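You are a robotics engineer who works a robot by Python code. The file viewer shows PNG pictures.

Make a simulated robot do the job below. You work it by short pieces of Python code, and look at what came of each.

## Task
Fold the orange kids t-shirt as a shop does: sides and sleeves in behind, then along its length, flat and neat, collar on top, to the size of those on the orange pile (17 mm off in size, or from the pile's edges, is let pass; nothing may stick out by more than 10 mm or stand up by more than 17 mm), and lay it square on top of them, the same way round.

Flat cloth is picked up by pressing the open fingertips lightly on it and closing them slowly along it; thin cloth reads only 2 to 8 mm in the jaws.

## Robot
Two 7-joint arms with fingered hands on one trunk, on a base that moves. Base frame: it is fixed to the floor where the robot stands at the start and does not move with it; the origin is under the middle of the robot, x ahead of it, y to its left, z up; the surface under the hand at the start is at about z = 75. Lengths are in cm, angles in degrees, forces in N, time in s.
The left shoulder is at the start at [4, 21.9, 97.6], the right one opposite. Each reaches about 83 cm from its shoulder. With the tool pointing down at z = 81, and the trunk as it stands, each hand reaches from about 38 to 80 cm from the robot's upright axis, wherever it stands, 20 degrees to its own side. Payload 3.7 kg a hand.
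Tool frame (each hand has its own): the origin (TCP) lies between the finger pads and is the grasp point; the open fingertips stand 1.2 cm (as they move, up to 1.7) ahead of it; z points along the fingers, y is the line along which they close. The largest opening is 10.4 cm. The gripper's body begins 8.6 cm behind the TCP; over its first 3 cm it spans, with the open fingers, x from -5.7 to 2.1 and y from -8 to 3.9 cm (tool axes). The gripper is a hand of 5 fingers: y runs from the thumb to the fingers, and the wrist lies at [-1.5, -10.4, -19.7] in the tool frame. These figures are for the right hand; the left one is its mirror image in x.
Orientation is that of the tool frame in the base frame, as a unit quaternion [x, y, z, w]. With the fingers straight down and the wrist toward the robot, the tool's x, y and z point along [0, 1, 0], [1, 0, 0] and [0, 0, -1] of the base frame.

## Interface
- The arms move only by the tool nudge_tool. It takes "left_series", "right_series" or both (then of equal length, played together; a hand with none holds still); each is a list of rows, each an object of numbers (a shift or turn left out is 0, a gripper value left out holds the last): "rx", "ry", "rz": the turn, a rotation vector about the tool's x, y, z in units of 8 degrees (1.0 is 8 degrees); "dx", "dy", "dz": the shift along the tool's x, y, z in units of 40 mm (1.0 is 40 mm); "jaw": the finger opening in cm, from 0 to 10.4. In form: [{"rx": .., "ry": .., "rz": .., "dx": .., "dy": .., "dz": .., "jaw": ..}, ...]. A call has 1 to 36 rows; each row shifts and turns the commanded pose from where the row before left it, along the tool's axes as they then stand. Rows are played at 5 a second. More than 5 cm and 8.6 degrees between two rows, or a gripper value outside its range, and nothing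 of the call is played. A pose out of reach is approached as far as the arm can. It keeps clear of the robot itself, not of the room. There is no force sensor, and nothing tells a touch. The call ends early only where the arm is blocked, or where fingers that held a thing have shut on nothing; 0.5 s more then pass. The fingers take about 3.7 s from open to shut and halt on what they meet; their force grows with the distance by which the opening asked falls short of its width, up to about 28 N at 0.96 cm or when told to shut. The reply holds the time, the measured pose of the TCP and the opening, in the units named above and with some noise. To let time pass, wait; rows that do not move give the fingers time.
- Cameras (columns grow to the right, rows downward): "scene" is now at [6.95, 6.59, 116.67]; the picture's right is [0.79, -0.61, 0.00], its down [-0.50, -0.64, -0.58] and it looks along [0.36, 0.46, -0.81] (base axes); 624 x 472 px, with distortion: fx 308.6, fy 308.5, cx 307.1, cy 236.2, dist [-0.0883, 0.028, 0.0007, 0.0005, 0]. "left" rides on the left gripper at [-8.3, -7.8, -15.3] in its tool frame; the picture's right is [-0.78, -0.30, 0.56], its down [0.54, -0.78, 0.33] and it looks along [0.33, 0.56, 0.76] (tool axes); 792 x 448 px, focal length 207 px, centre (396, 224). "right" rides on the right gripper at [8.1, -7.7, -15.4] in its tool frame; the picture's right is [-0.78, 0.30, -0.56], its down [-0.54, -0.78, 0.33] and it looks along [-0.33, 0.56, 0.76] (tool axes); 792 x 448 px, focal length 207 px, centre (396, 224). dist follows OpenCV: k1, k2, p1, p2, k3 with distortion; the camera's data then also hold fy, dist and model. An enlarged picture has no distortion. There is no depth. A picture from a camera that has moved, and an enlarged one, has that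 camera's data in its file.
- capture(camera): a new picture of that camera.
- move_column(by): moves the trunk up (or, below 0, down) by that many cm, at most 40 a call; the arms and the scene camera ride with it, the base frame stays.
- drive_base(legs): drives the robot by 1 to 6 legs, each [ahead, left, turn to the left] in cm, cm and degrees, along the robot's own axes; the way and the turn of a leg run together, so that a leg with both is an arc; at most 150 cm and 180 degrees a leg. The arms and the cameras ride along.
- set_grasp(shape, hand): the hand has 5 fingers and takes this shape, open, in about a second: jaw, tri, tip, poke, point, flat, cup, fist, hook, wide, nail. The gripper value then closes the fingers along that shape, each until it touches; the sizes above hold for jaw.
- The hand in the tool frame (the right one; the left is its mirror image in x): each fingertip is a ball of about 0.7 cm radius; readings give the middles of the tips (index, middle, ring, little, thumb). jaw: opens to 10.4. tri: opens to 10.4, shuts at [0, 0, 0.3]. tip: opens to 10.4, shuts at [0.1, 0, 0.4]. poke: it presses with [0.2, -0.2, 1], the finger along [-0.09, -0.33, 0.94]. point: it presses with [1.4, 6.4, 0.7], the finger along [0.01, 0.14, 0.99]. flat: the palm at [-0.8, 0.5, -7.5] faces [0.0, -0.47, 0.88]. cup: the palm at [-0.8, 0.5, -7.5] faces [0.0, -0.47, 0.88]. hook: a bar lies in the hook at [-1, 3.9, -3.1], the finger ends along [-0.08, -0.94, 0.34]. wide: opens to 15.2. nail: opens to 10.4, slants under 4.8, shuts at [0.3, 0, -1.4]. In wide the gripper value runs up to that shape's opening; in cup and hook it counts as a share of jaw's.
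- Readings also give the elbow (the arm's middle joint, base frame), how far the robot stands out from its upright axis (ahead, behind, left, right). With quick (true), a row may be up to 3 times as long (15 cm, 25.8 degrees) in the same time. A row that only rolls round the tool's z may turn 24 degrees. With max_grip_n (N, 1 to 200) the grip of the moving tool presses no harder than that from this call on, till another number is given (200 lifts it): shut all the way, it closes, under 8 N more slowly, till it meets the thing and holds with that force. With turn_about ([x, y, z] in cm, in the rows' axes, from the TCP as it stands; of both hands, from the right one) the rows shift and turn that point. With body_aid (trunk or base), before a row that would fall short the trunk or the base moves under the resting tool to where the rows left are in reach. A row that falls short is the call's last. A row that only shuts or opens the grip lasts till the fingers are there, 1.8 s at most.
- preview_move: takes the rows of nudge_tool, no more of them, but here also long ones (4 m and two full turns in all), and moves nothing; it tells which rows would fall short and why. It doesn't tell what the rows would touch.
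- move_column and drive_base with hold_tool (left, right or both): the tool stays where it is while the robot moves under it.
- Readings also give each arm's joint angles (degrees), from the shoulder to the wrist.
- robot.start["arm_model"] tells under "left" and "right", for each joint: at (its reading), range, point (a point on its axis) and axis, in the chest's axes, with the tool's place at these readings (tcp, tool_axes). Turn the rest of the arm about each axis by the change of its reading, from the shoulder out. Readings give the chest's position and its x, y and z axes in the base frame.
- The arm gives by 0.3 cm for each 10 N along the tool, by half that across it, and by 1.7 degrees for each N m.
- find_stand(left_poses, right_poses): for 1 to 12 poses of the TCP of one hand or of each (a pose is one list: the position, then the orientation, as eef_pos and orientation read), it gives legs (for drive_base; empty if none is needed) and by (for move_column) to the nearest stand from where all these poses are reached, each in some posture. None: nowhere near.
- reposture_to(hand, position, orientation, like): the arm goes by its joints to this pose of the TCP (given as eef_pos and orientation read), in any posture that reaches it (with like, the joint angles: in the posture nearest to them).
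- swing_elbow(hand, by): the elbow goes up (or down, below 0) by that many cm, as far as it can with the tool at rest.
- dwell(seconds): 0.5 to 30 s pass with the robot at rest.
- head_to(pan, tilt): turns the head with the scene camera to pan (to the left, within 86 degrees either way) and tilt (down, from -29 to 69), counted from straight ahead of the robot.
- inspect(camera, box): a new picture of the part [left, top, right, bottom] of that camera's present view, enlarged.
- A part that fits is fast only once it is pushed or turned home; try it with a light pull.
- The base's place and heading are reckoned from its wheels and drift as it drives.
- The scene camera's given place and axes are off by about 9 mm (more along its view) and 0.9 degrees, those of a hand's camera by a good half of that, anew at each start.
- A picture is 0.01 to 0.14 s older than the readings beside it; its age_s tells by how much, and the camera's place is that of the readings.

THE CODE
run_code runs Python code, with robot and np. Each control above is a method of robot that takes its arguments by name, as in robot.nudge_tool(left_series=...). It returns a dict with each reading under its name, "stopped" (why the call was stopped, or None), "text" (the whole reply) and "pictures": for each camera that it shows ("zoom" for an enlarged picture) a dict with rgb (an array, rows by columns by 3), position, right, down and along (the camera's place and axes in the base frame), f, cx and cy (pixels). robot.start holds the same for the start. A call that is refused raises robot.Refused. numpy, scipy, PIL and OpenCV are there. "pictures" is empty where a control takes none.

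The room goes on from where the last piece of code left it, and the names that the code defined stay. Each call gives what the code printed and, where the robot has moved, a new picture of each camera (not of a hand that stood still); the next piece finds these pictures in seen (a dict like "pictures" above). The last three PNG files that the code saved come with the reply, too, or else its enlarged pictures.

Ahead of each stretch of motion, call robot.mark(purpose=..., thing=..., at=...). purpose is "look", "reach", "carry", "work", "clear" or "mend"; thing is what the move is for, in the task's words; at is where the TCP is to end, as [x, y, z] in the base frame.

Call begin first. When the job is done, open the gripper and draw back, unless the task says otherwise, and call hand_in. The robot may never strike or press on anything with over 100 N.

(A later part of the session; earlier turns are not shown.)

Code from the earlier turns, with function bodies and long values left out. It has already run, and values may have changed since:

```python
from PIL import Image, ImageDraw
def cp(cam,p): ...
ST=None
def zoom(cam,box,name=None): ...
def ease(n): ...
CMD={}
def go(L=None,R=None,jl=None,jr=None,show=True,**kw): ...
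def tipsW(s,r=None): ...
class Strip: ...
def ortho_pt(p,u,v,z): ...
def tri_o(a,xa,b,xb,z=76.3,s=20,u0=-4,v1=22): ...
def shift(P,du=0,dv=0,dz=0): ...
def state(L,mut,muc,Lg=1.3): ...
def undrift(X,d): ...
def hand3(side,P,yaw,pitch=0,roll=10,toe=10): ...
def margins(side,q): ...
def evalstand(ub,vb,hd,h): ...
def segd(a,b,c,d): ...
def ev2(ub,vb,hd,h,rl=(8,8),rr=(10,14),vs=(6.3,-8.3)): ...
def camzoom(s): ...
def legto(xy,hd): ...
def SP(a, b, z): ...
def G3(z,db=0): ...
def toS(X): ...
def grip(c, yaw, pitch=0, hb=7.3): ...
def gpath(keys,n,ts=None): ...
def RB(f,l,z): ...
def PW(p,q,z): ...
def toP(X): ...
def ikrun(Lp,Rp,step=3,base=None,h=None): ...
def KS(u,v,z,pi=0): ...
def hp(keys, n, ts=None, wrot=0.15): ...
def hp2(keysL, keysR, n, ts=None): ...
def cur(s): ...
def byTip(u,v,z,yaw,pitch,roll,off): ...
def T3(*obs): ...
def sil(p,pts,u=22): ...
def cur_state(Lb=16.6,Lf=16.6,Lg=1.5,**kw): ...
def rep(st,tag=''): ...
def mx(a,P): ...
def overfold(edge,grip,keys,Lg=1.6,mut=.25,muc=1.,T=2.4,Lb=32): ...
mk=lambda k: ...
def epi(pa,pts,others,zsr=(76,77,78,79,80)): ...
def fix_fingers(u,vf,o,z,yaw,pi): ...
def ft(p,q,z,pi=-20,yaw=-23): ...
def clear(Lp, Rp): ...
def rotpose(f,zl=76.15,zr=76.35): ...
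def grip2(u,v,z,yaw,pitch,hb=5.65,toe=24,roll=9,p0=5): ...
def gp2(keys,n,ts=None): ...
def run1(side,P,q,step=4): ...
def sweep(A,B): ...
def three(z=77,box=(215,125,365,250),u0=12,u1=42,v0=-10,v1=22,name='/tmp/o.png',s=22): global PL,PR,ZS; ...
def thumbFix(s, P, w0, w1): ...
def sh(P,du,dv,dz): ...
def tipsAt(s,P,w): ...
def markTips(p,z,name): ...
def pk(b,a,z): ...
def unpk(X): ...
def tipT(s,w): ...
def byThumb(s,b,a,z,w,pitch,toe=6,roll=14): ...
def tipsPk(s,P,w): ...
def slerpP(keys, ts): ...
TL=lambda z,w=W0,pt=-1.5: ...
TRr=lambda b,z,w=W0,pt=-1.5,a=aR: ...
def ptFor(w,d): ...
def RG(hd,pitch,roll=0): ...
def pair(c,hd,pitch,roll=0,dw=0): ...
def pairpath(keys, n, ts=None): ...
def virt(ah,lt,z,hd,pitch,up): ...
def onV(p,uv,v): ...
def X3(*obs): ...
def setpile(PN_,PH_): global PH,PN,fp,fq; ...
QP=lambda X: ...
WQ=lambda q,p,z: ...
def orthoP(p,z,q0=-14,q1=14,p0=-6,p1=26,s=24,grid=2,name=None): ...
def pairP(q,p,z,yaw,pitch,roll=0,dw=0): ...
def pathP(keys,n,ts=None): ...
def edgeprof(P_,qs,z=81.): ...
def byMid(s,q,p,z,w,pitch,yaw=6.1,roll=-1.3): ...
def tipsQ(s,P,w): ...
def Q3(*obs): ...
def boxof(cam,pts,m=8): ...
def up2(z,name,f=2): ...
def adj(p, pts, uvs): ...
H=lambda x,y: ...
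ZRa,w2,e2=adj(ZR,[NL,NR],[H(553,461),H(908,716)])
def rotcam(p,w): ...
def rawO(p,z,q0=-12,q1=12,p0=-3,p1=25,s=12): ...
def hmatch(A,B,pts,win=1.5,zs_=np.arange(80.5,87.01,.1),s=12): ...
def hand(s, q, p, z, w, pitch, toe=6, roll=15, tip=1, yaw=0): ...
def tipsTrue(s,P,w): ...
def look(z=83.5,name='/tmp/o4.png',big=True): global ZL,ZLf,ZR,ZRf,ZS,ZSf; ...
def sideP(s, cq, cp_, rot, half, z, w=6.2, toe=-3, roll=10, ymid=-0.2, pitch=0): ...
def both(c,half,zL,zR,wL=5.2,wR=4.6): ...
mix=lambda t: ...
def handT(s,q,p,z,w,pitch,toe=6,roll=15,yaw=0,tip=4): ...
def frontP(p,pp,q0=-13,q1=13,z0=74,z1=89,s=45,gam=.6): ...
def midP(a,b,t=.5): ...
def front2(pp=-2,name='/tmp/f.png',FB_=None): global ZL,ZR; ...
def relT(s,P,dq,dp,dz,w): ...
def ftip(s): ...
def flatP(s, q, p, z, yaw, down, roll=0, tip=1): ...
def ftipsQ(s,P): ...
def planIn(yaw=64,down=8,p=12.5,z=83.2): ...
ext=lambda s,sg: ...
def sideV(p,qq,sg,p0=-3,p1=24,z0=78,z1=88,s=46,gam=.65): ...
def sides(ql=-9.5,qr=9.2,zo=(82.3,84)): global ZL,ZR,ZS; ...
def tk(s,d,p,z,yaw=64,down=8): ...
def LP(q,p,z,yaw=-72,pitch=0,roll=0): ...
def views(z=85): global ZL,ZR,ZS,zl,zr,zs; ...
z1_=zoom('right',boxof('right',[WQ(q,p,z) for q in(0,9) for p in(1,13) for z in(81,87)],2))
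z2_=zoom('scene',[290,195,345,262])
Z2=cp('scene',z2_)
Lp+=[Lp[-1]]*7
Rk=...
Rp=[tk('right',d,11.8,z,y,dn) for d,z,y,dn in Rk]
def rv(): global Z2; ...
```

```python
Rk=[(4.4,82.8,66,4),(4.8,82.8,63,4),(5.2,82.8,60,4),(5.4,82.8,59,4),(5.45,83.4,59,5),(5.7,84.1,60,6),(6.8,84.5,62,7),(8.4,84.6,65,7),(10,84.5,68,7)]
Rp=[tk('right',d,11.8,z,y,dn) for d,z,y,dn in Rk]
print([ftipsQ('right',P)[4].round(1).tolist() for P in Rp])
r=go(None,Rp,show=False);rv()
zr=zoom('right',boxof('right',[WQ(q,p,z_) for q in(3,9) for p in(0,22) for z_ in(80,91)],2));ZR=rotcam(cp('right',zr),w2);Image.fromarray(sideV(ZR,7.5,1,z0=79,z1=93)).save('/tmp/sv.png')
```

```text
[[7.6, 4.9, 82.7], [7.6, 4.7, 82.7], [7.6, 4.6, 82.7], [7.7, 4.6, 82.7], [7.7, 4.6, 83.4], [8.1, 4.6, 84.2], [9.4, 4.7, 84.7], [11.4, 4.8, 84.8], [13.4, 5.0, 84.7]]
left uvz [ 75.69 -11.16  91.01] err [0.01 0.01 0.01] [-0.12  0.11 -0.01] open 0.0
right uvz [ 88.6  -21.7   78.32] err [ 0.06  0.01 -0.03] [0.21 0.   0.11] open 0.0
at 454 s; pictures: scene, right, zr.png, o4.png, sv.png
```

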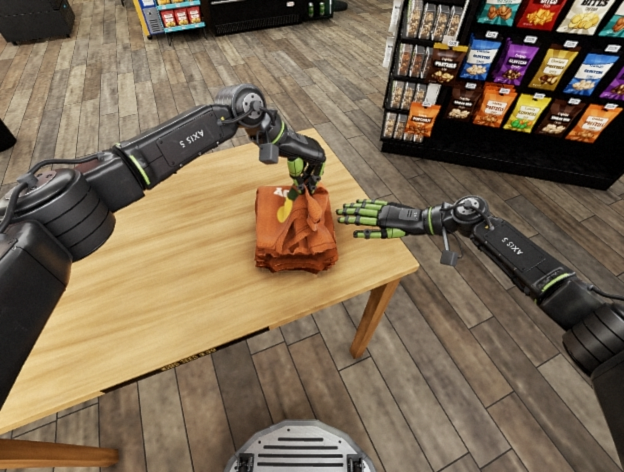

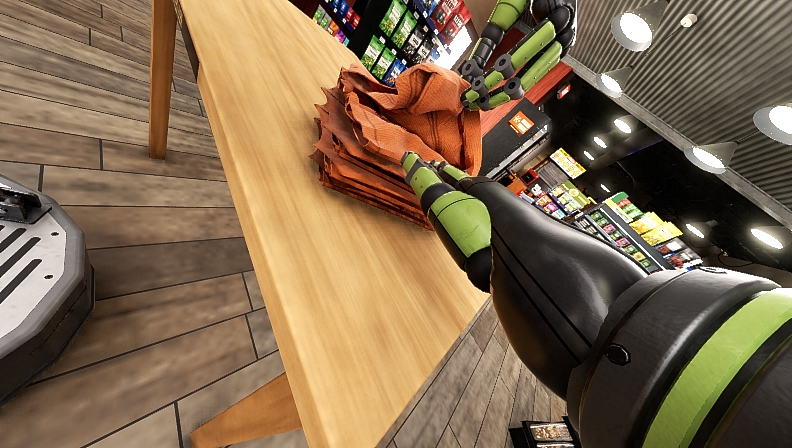

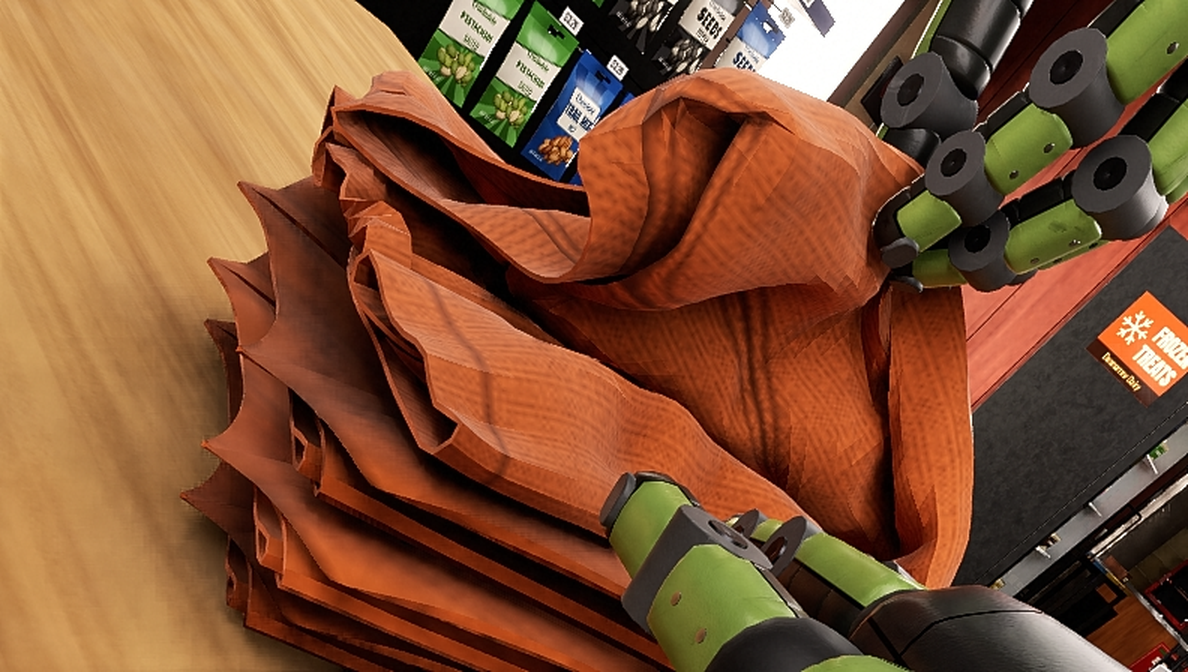

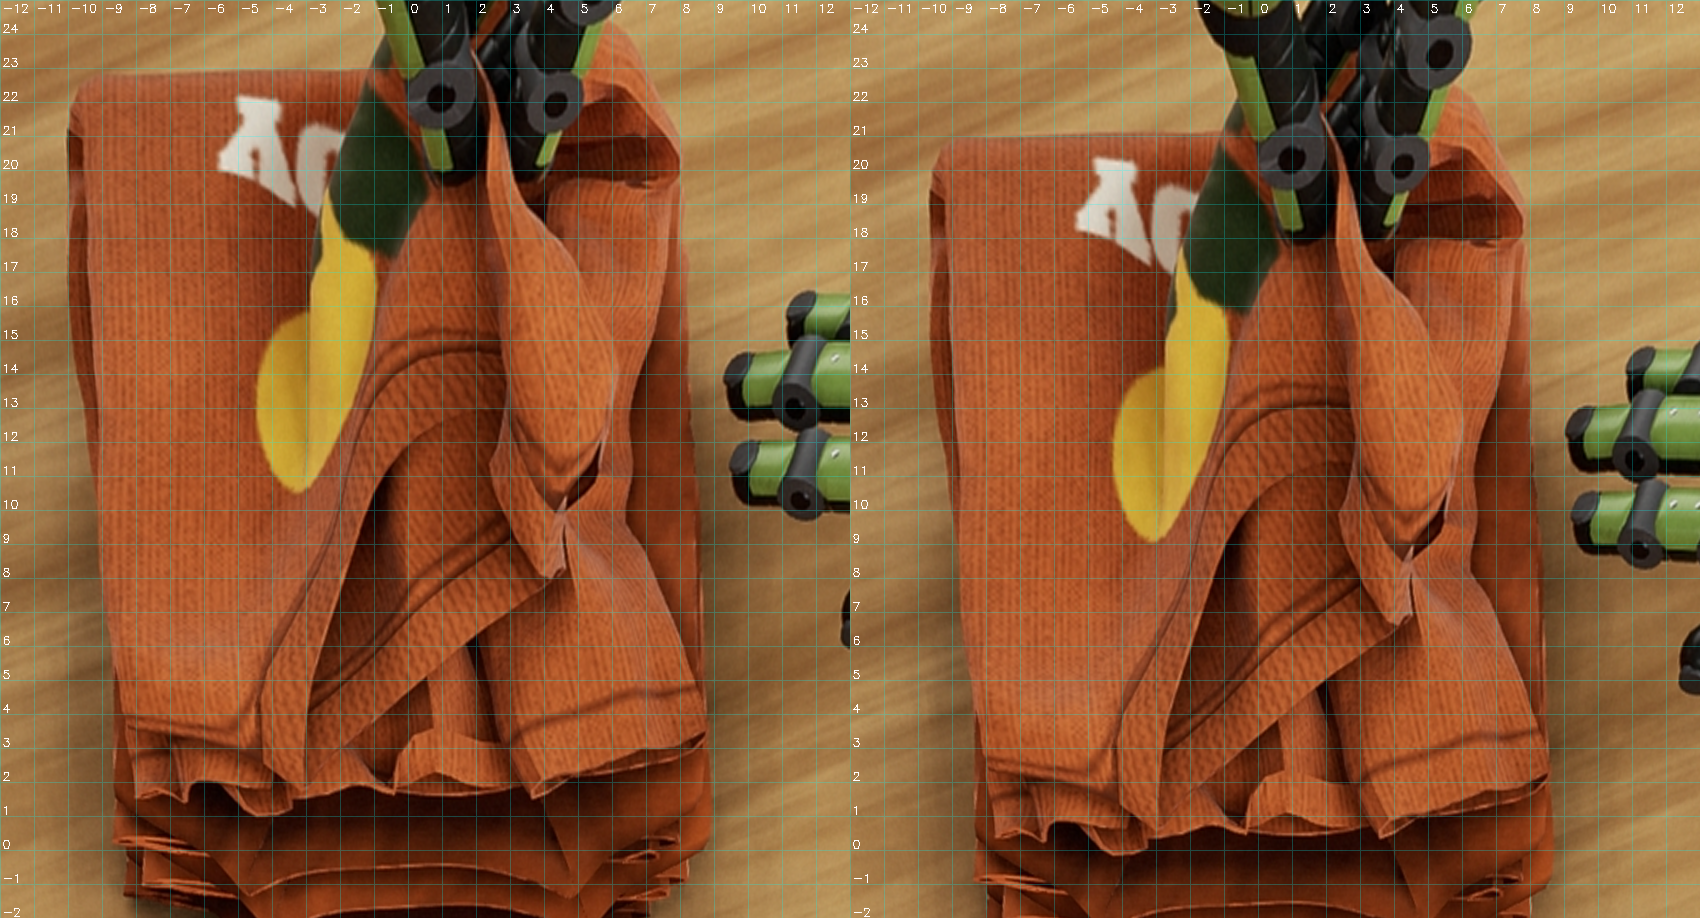

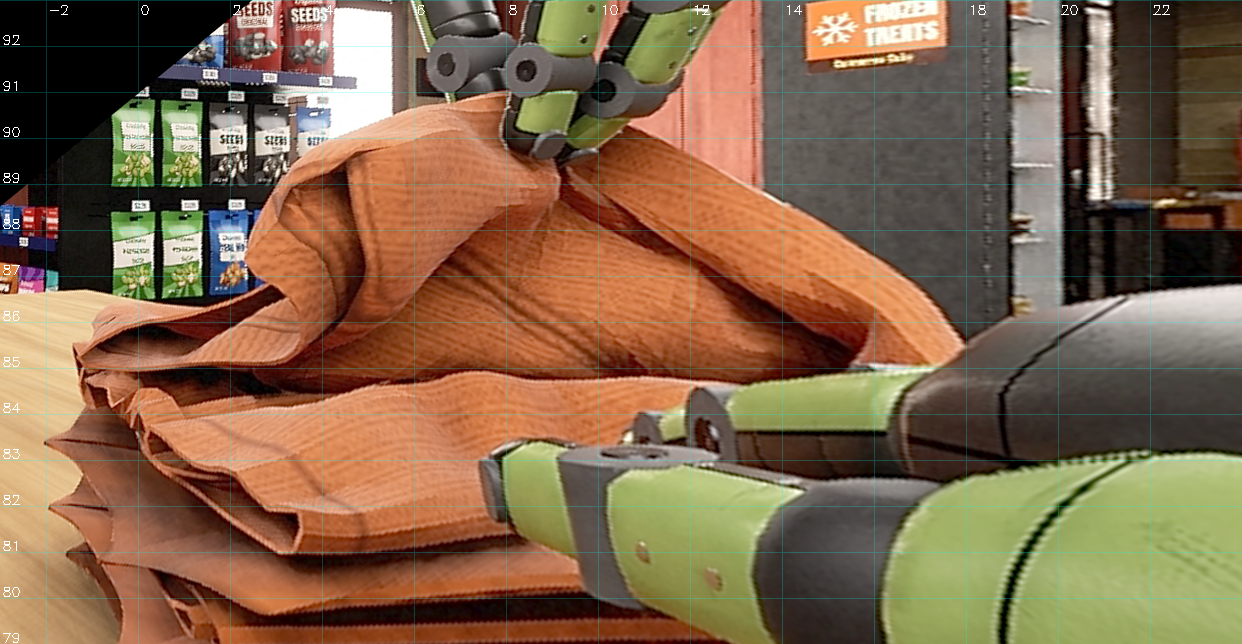

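```python
Rk=[(8.3,12,84.7,71,6),(6.6,12.2,84.7,74,5),(5.5,12.2,84.3,76,4),(5.0,12.2,83.6,76,4),(4.7,12.2,82.9,76,4),(4.6,12.2,82.45,76,4),(4.6,12.2,82.25,76,4)]
Rp=[tk('right',d,p,z,y,dn) for d,p,z,y,dn in Rk]
r=go(None,Rp,show=False);print([QP(t).round(2).tolist() for t in tipsW('right')],ST['right_fingertips']);rv()
```

```text
left uvz [ 75.68 -11.2   91.03] err [-0.03  0.01  0.03] [-0.12  0.11 -0.01] open 0.0
right uvz [ 84.51 -18.11  75.92] err [ 0.16 -0.03  0.29] [ 0.82 -0.55 -0.19] open 0.0
[[5.19, 9.95, 82.4], [4.67, 12.51, 82.5], [6.13, 14.34, 82.34], [9.16, 15.83, 82.46], [9.04, 6.11, 82.55]] [[1.23, 9.76, -2.59], [-1.13, 10.82, -2.2], [-3.26, 9.88, -2.46], [-5.45, 7.6, -3.65], [4.0, 5.59, -4.72]]
at 456 s; pictures: scene, right, zr.png, o4.png
```

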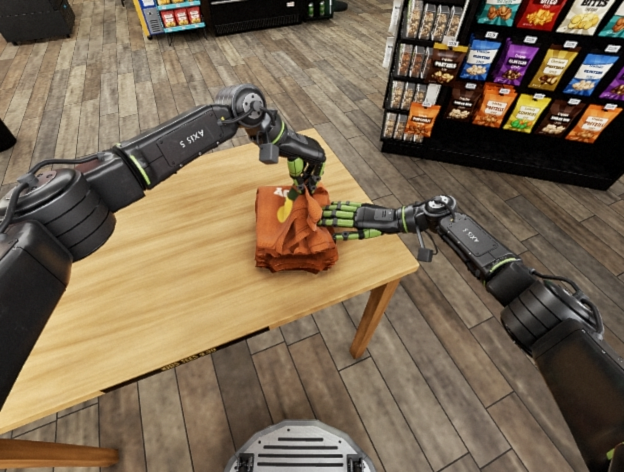

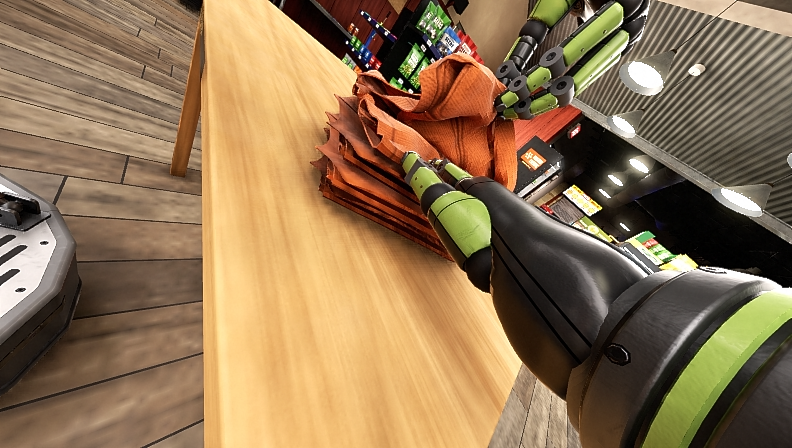

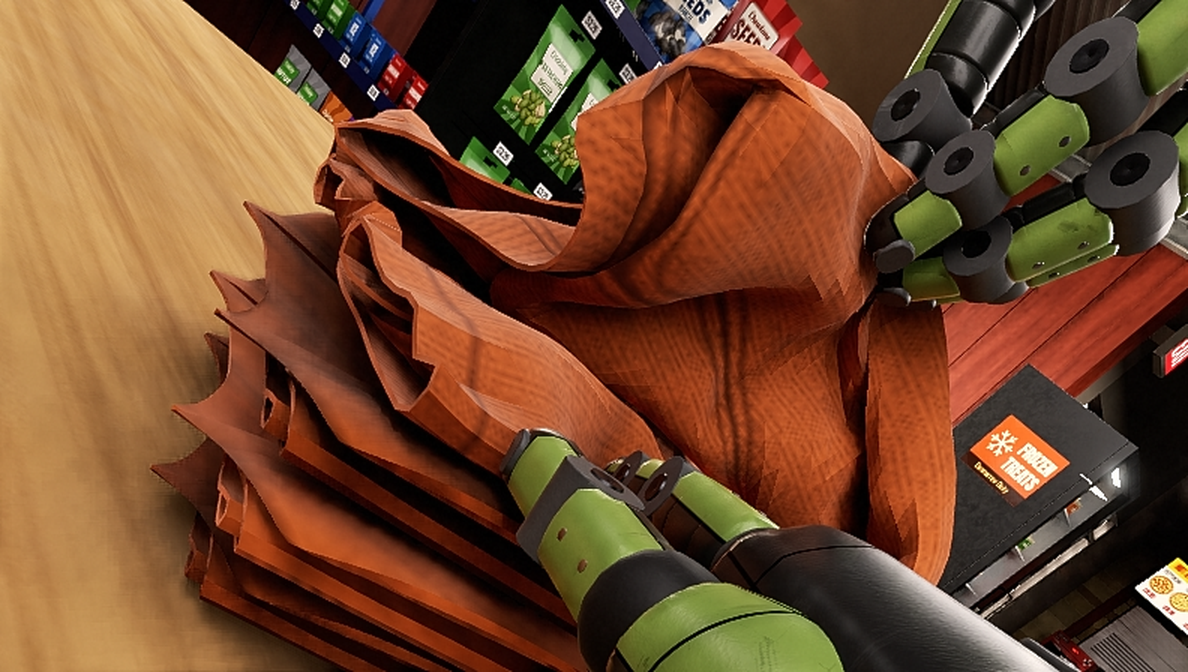

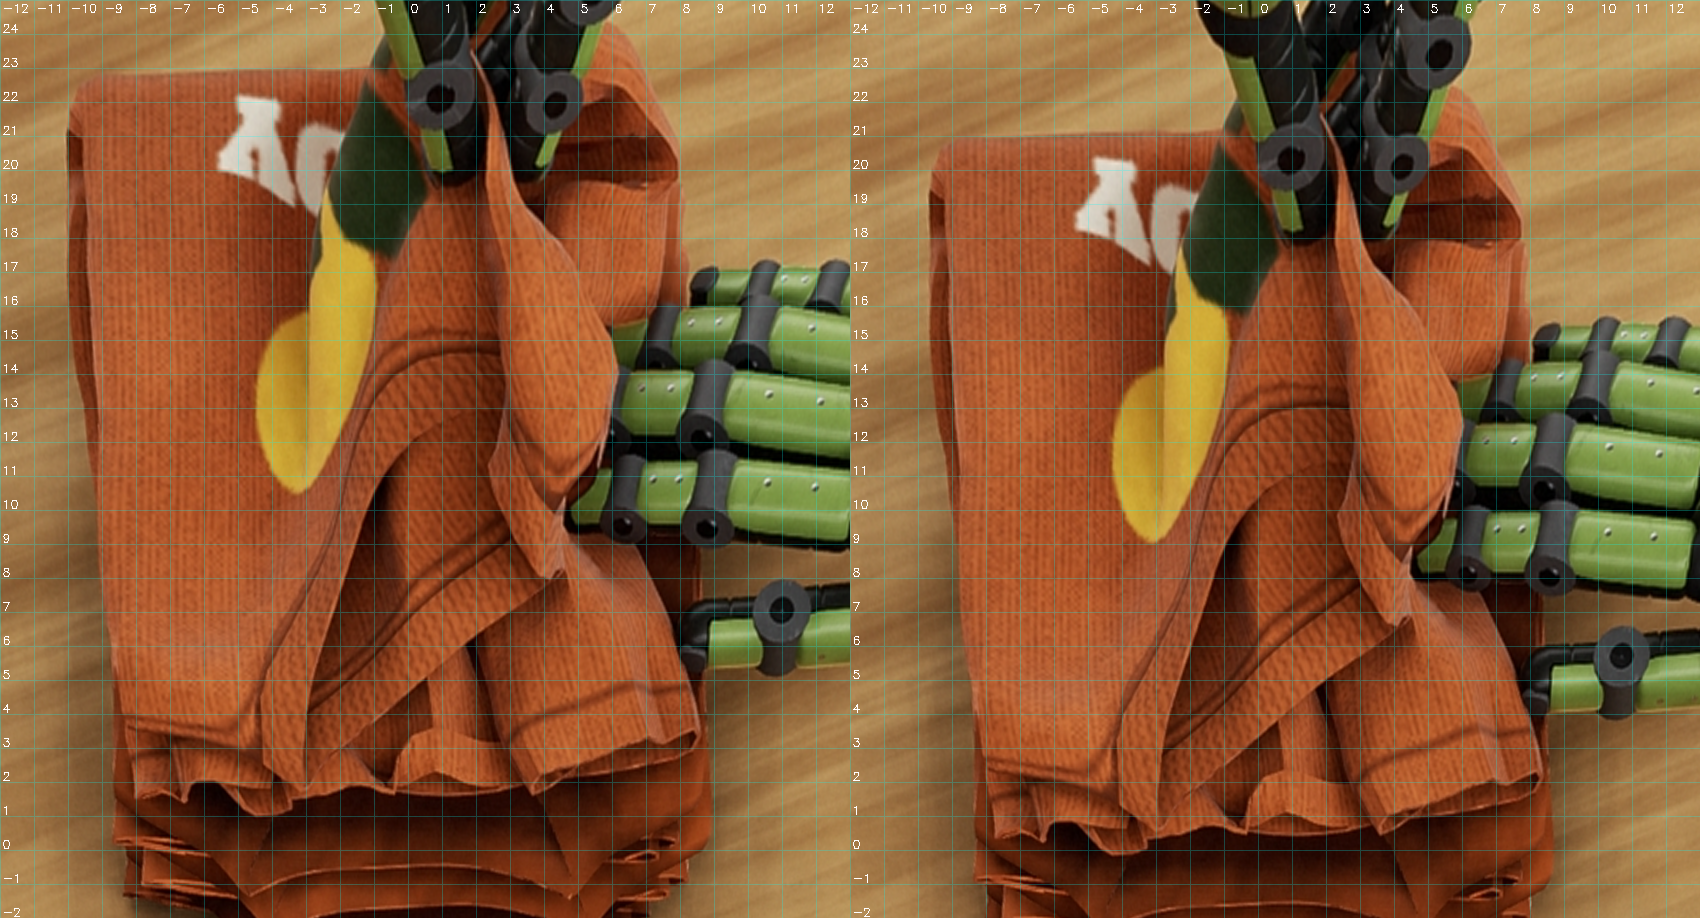

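```python
Rk=[(4.9,82.35,4),(5.35,82.35,4),(5.8,82.35,4),(6.2,82.35,4),(6.35,82.35,4),(6.35,83.1,4),(6.5,84.0,5),(7.6,84.5,6),(9.2,84.6,7),(10.8,84.6,7)]
Rp=[tk('right',d,12.2,z,76,dn) for d,z,dn in Rk]
r=go(None,Rp,show=False);rv()
zr=zoom('right',boxof('right',[WQ(q,p,z_) for q in(3,9) for p in(0,22) for z_ in(80,91)],2));ZR=rotcam(cp('right',zr),w2);Image.fromarray(sideV(ZR,7.5,1,z0=79,z1=93)).save('/tmp/sv.png')
```

```text
left uvz [ 75.7  -11.16  91.02] err [0.01 0.   0.02] [-0.12  0.11 -0.01] open 0.0
right uvz [ 90.46 -20.69  78.41] err [ 0.13 -0.01 -0.04] [ 0.28 -0.22 -0.23] open 0.0
at 461 s; pictures: scene, right, zr.png, o4.png, sv.png
```

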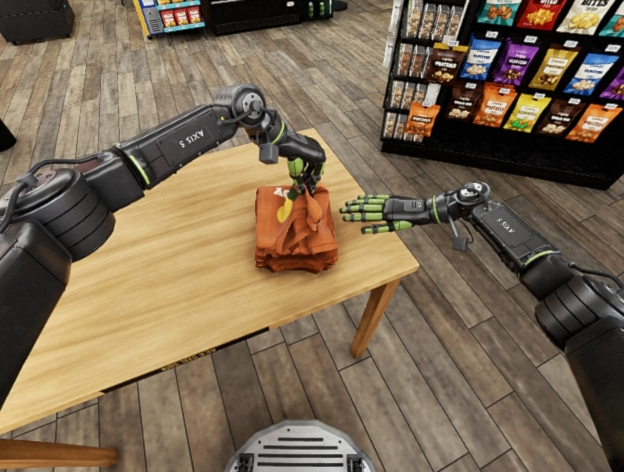

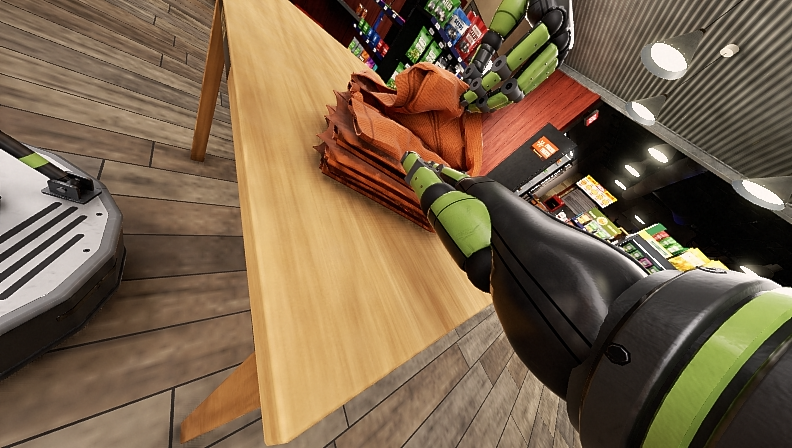

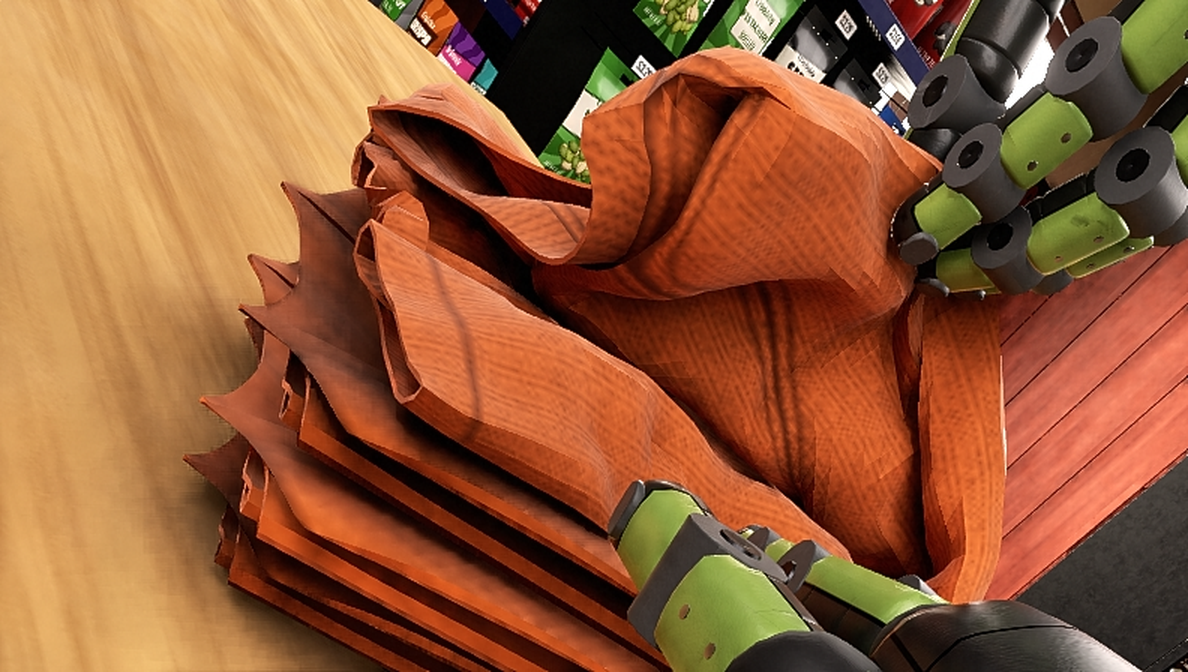

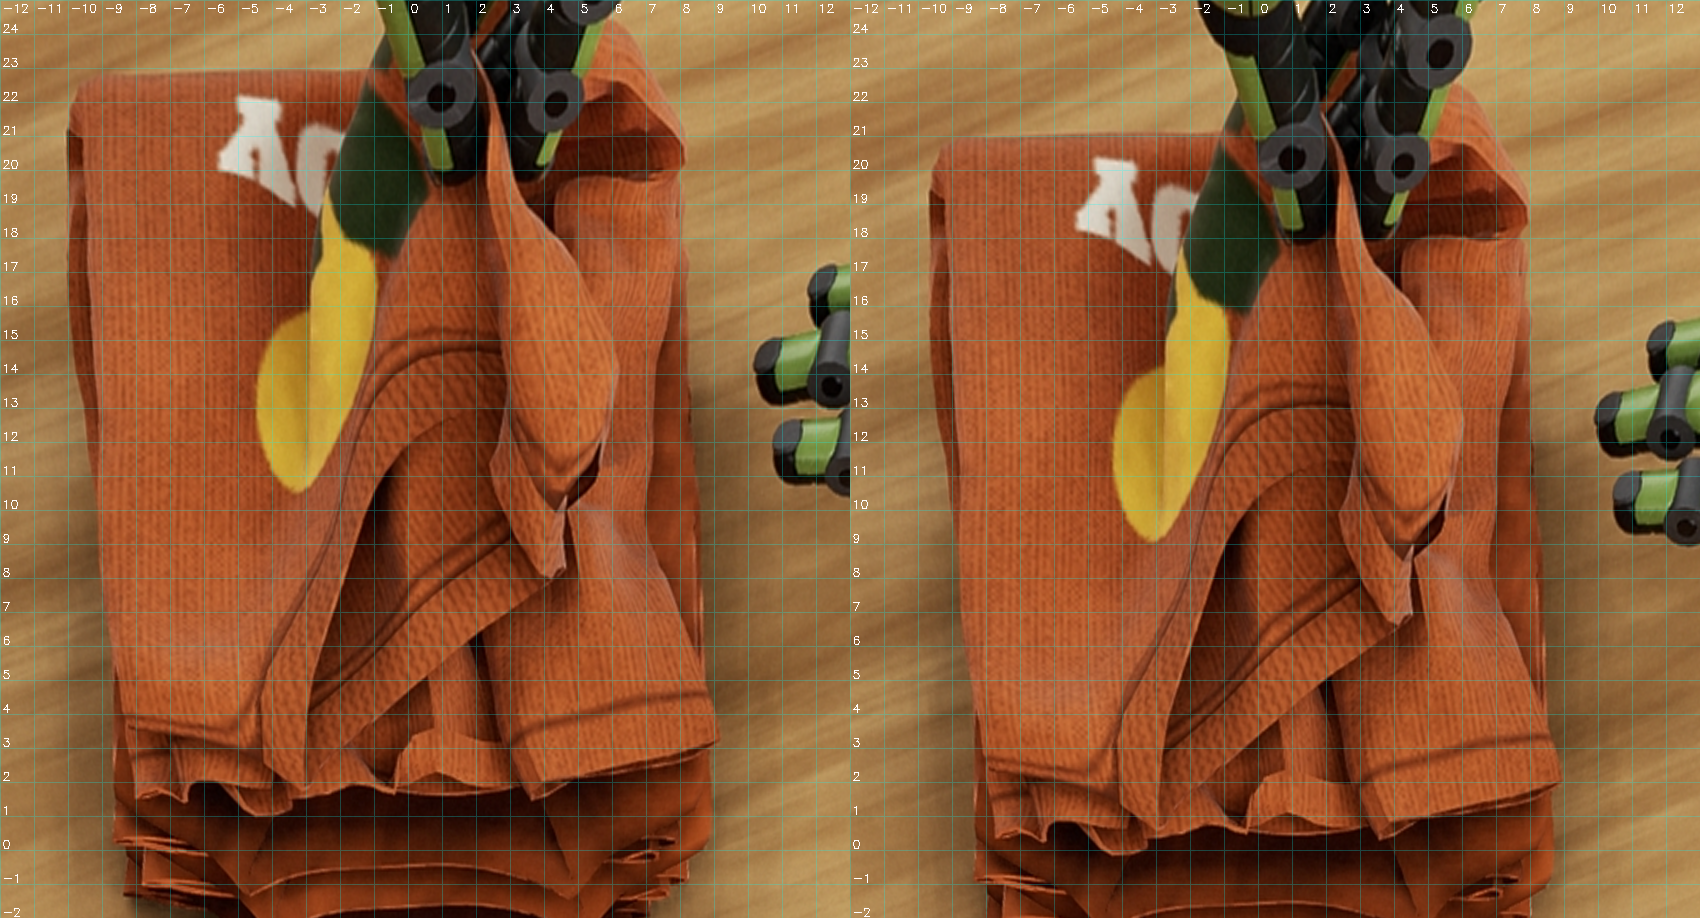

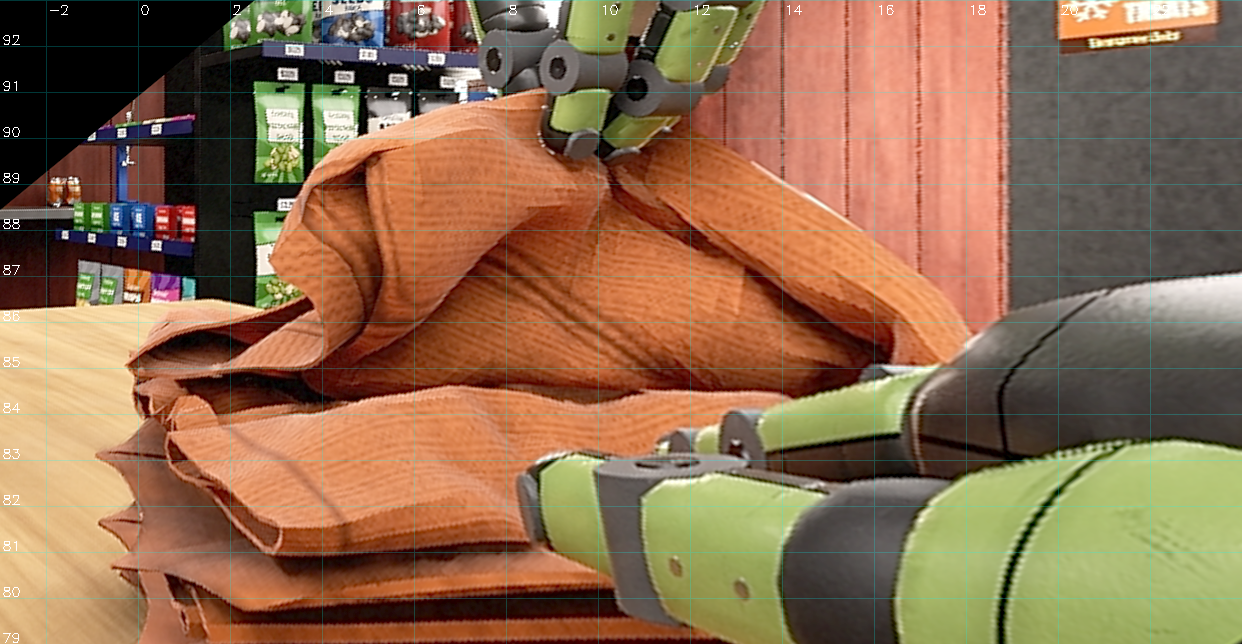

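```python
Rk=[(9.8,10.4,84.6,72,7),(8.6,8.0,84.4,67,7),(7.8,6.9,83.8,64,7),(7.5,6.7,83.1,64,7),(7.4,6.7,82.6,64,7),(7.3,6.7,82.4,64,7),(6.9,6.7,82.4,64,7),(6.5,6.7,82.4,64,7),(6.1,6.7,82.4,64,7),(6.1,6.7,83.1,64,7),(6.4,6.7,84.0,64,7),(8,7,84.5,64,7),(10.2,7.6,84.7,64,7),(12.3,8.2,84.8,64,7)]
Rp=[tk('right',d,p,z,y,dn) for d,p,z,y,dn in Rk];print(mx(CMD['right'],Rp),ftipsQ('right',Rp[8]).round(1))
robot.mark(purpose='work',thing='hem corner of the orange t-shirt',at=Rp[8][0].round(1).tolist())
r=go(None,Rp,show=False);rv()
zr=zoom('right',boxof('right',[WQ(q,p,z_) for q in(3,9) for p in(0,22) for z_ in(80,91)],2));ZR=rotcam(cp('right',zr),w2);Image.fromarray(sideV(ZR,7.5,1,z0=79,z1=93)).save('/tmp/sv.png')
```

```text
(np.float64(3.49), np.float64(5.0)) [[ 6.2  4.3 82. ]
 [ 6.1  6.7 82. ]
 [ 8.   8.4 82. ]
 [11.2  9.3 82.4]
 [ 9.  -0.3 82.6]]
left uvz [ 75.68 -11.17  91.01] err [-0.    0.01  0.01] [-0.12  0.11 -0.01] open 0.0
right uvz [ 88.81 -26.24  78.61] err [ 0.1   0.05 -0.04] [ 0.07 -0.04 -0.04] open 9.61
at 464 s; pictures: scene, right, zr.png, o4.png, sv.png
```

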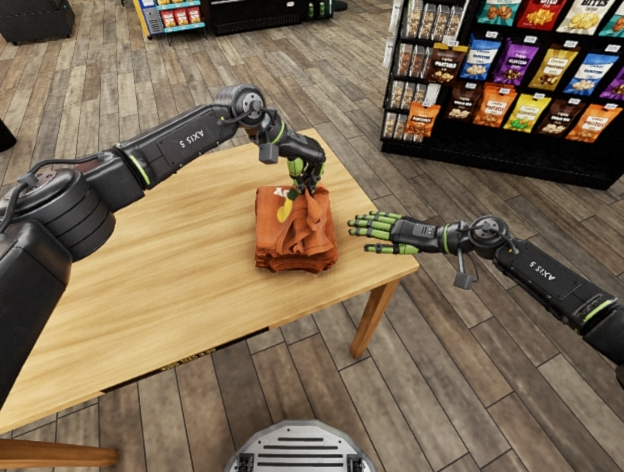

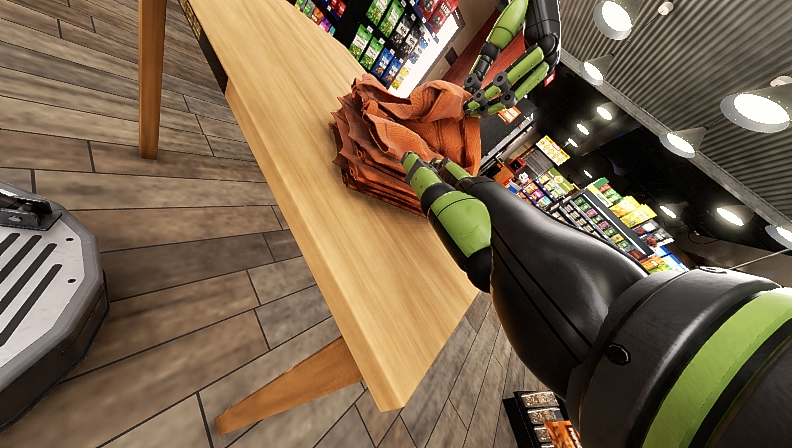

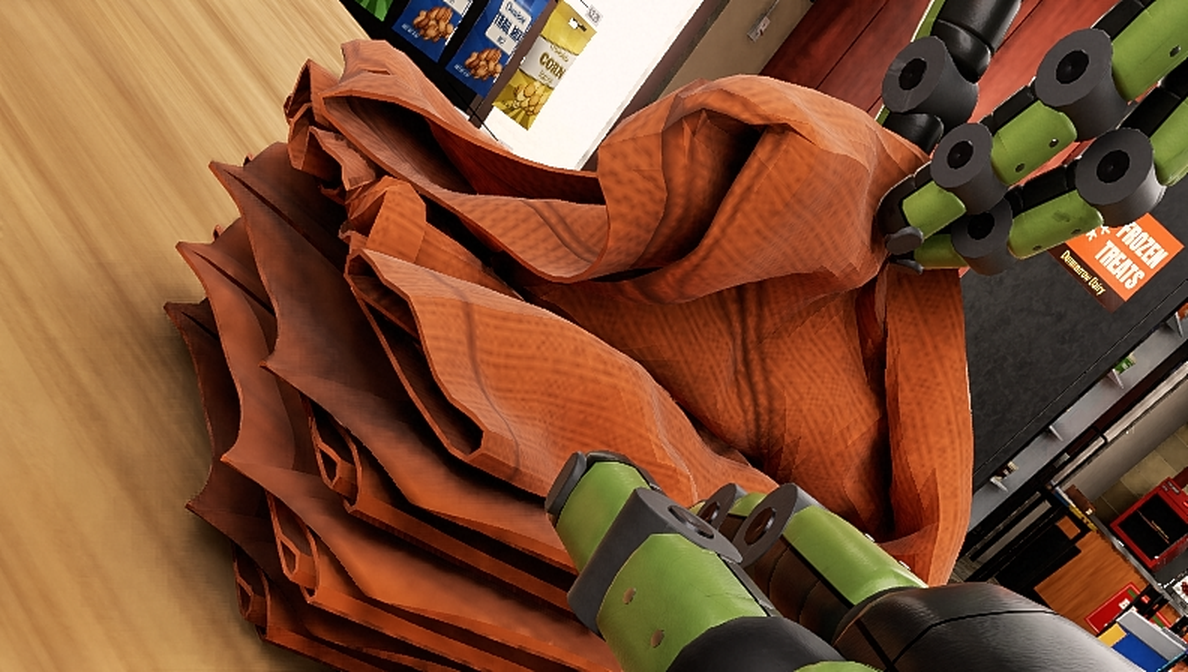

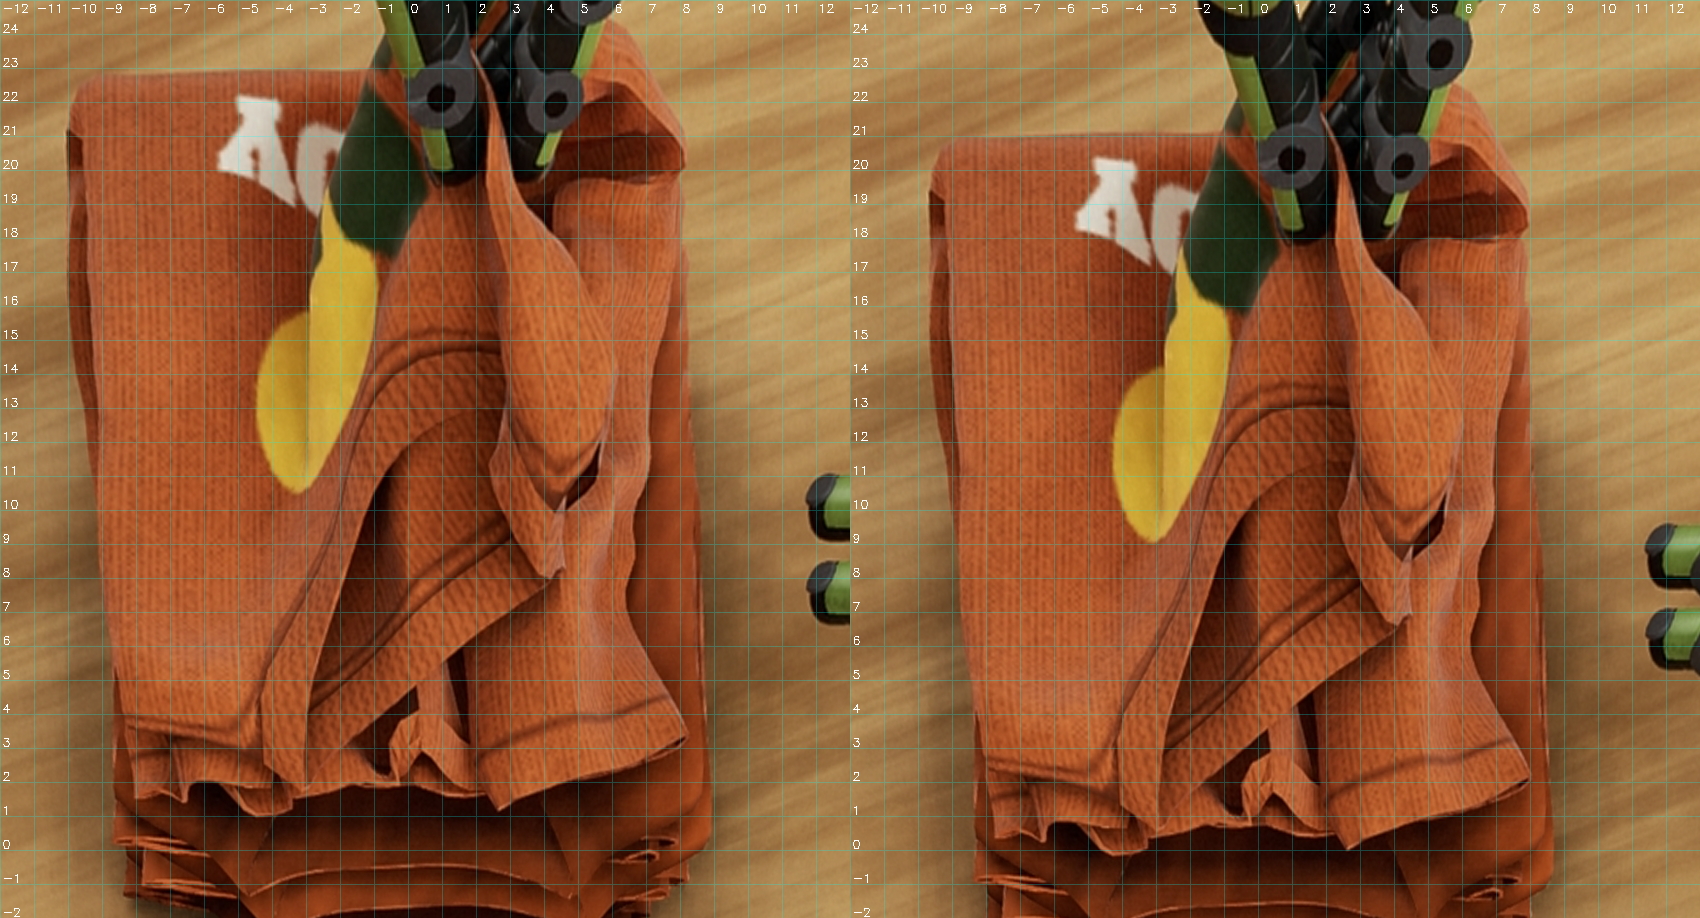

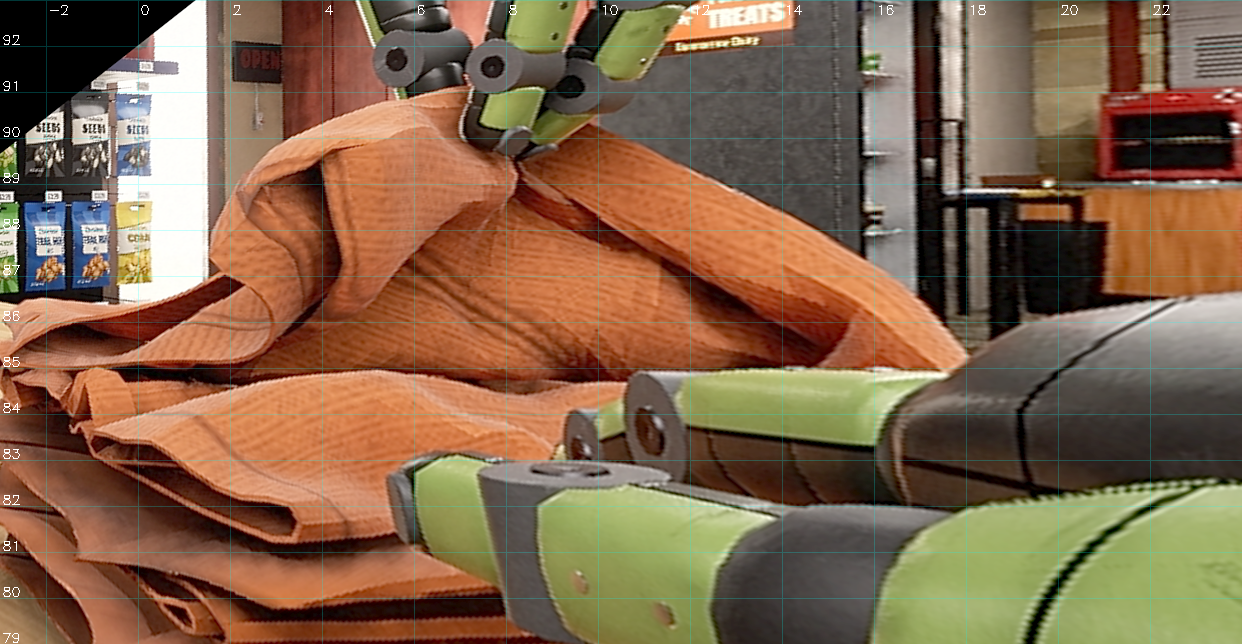

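```python
Rk=[(9.8,8.7,84.8,64,7),(7.3,9.2,84.7,66,7),(5.8,9.5,84.5,67,7),(5.2,9.6,83.8,68,7),(5.1,9.6,83.0,68,7),(5.1,9.6,82.4,68,7),(5.5,9.6,82.35,68,7),(5.95,9.6,82.35,68,7),(6.4,9.6,82.35,68,7),(6.45,9.6,83.1,68,7),(6.8,9.6,84.0,68,7),(8.6,9.5,84.6,67,7),(11,9.3,84.9,66,7),(13.4,9,85,64,7)]
Rp=[tk('right',d,p,z,y,dn) for d,p,z,y,dn in Rk];print(mx(CMD['right'],Rp),ftipsQ('right',Rp[5]).round(1))
robot.mark(purpose='work',thing='right side fold of the orange t-shirt',at=Rp[8][0].round(1).tolist())
r=go(None,Rp,show=False);rv()
zr=zoom('right',boxof('right',[WQ(q,p,z_) for q in(3,9) for p in(0,22) for z_ in(80,91)],2));ZR=rotcam(cp('right',zr),w2);Image.fromarray(sideV(ZR,5,1,z0=79,z1=93)).save('/tmp/sv.png')
```

```text
(np.float64(2.55), np.float64(2.0)) [[ 5.4  7.2 82. ]
 [ 5.1  9.6 82. ]
 [ 6.8 11.4 82. ]
 [10.  12.5 82.4]
 [ 8.5  2.8 82.6]]
left uvz [ 75.66 -11.14  90.99] err [ 0.02  0.04 -0.01] [-0.24  0.1  -0.01] open 0.0
right uvz [ 90.16 -25.92  78.88] err [0.12 0.03 0.03] [ 0.   -0.18  0.19] open 0.0
at 468 s; pictures: scene, right, zr.png, o4.png, sv.png
```

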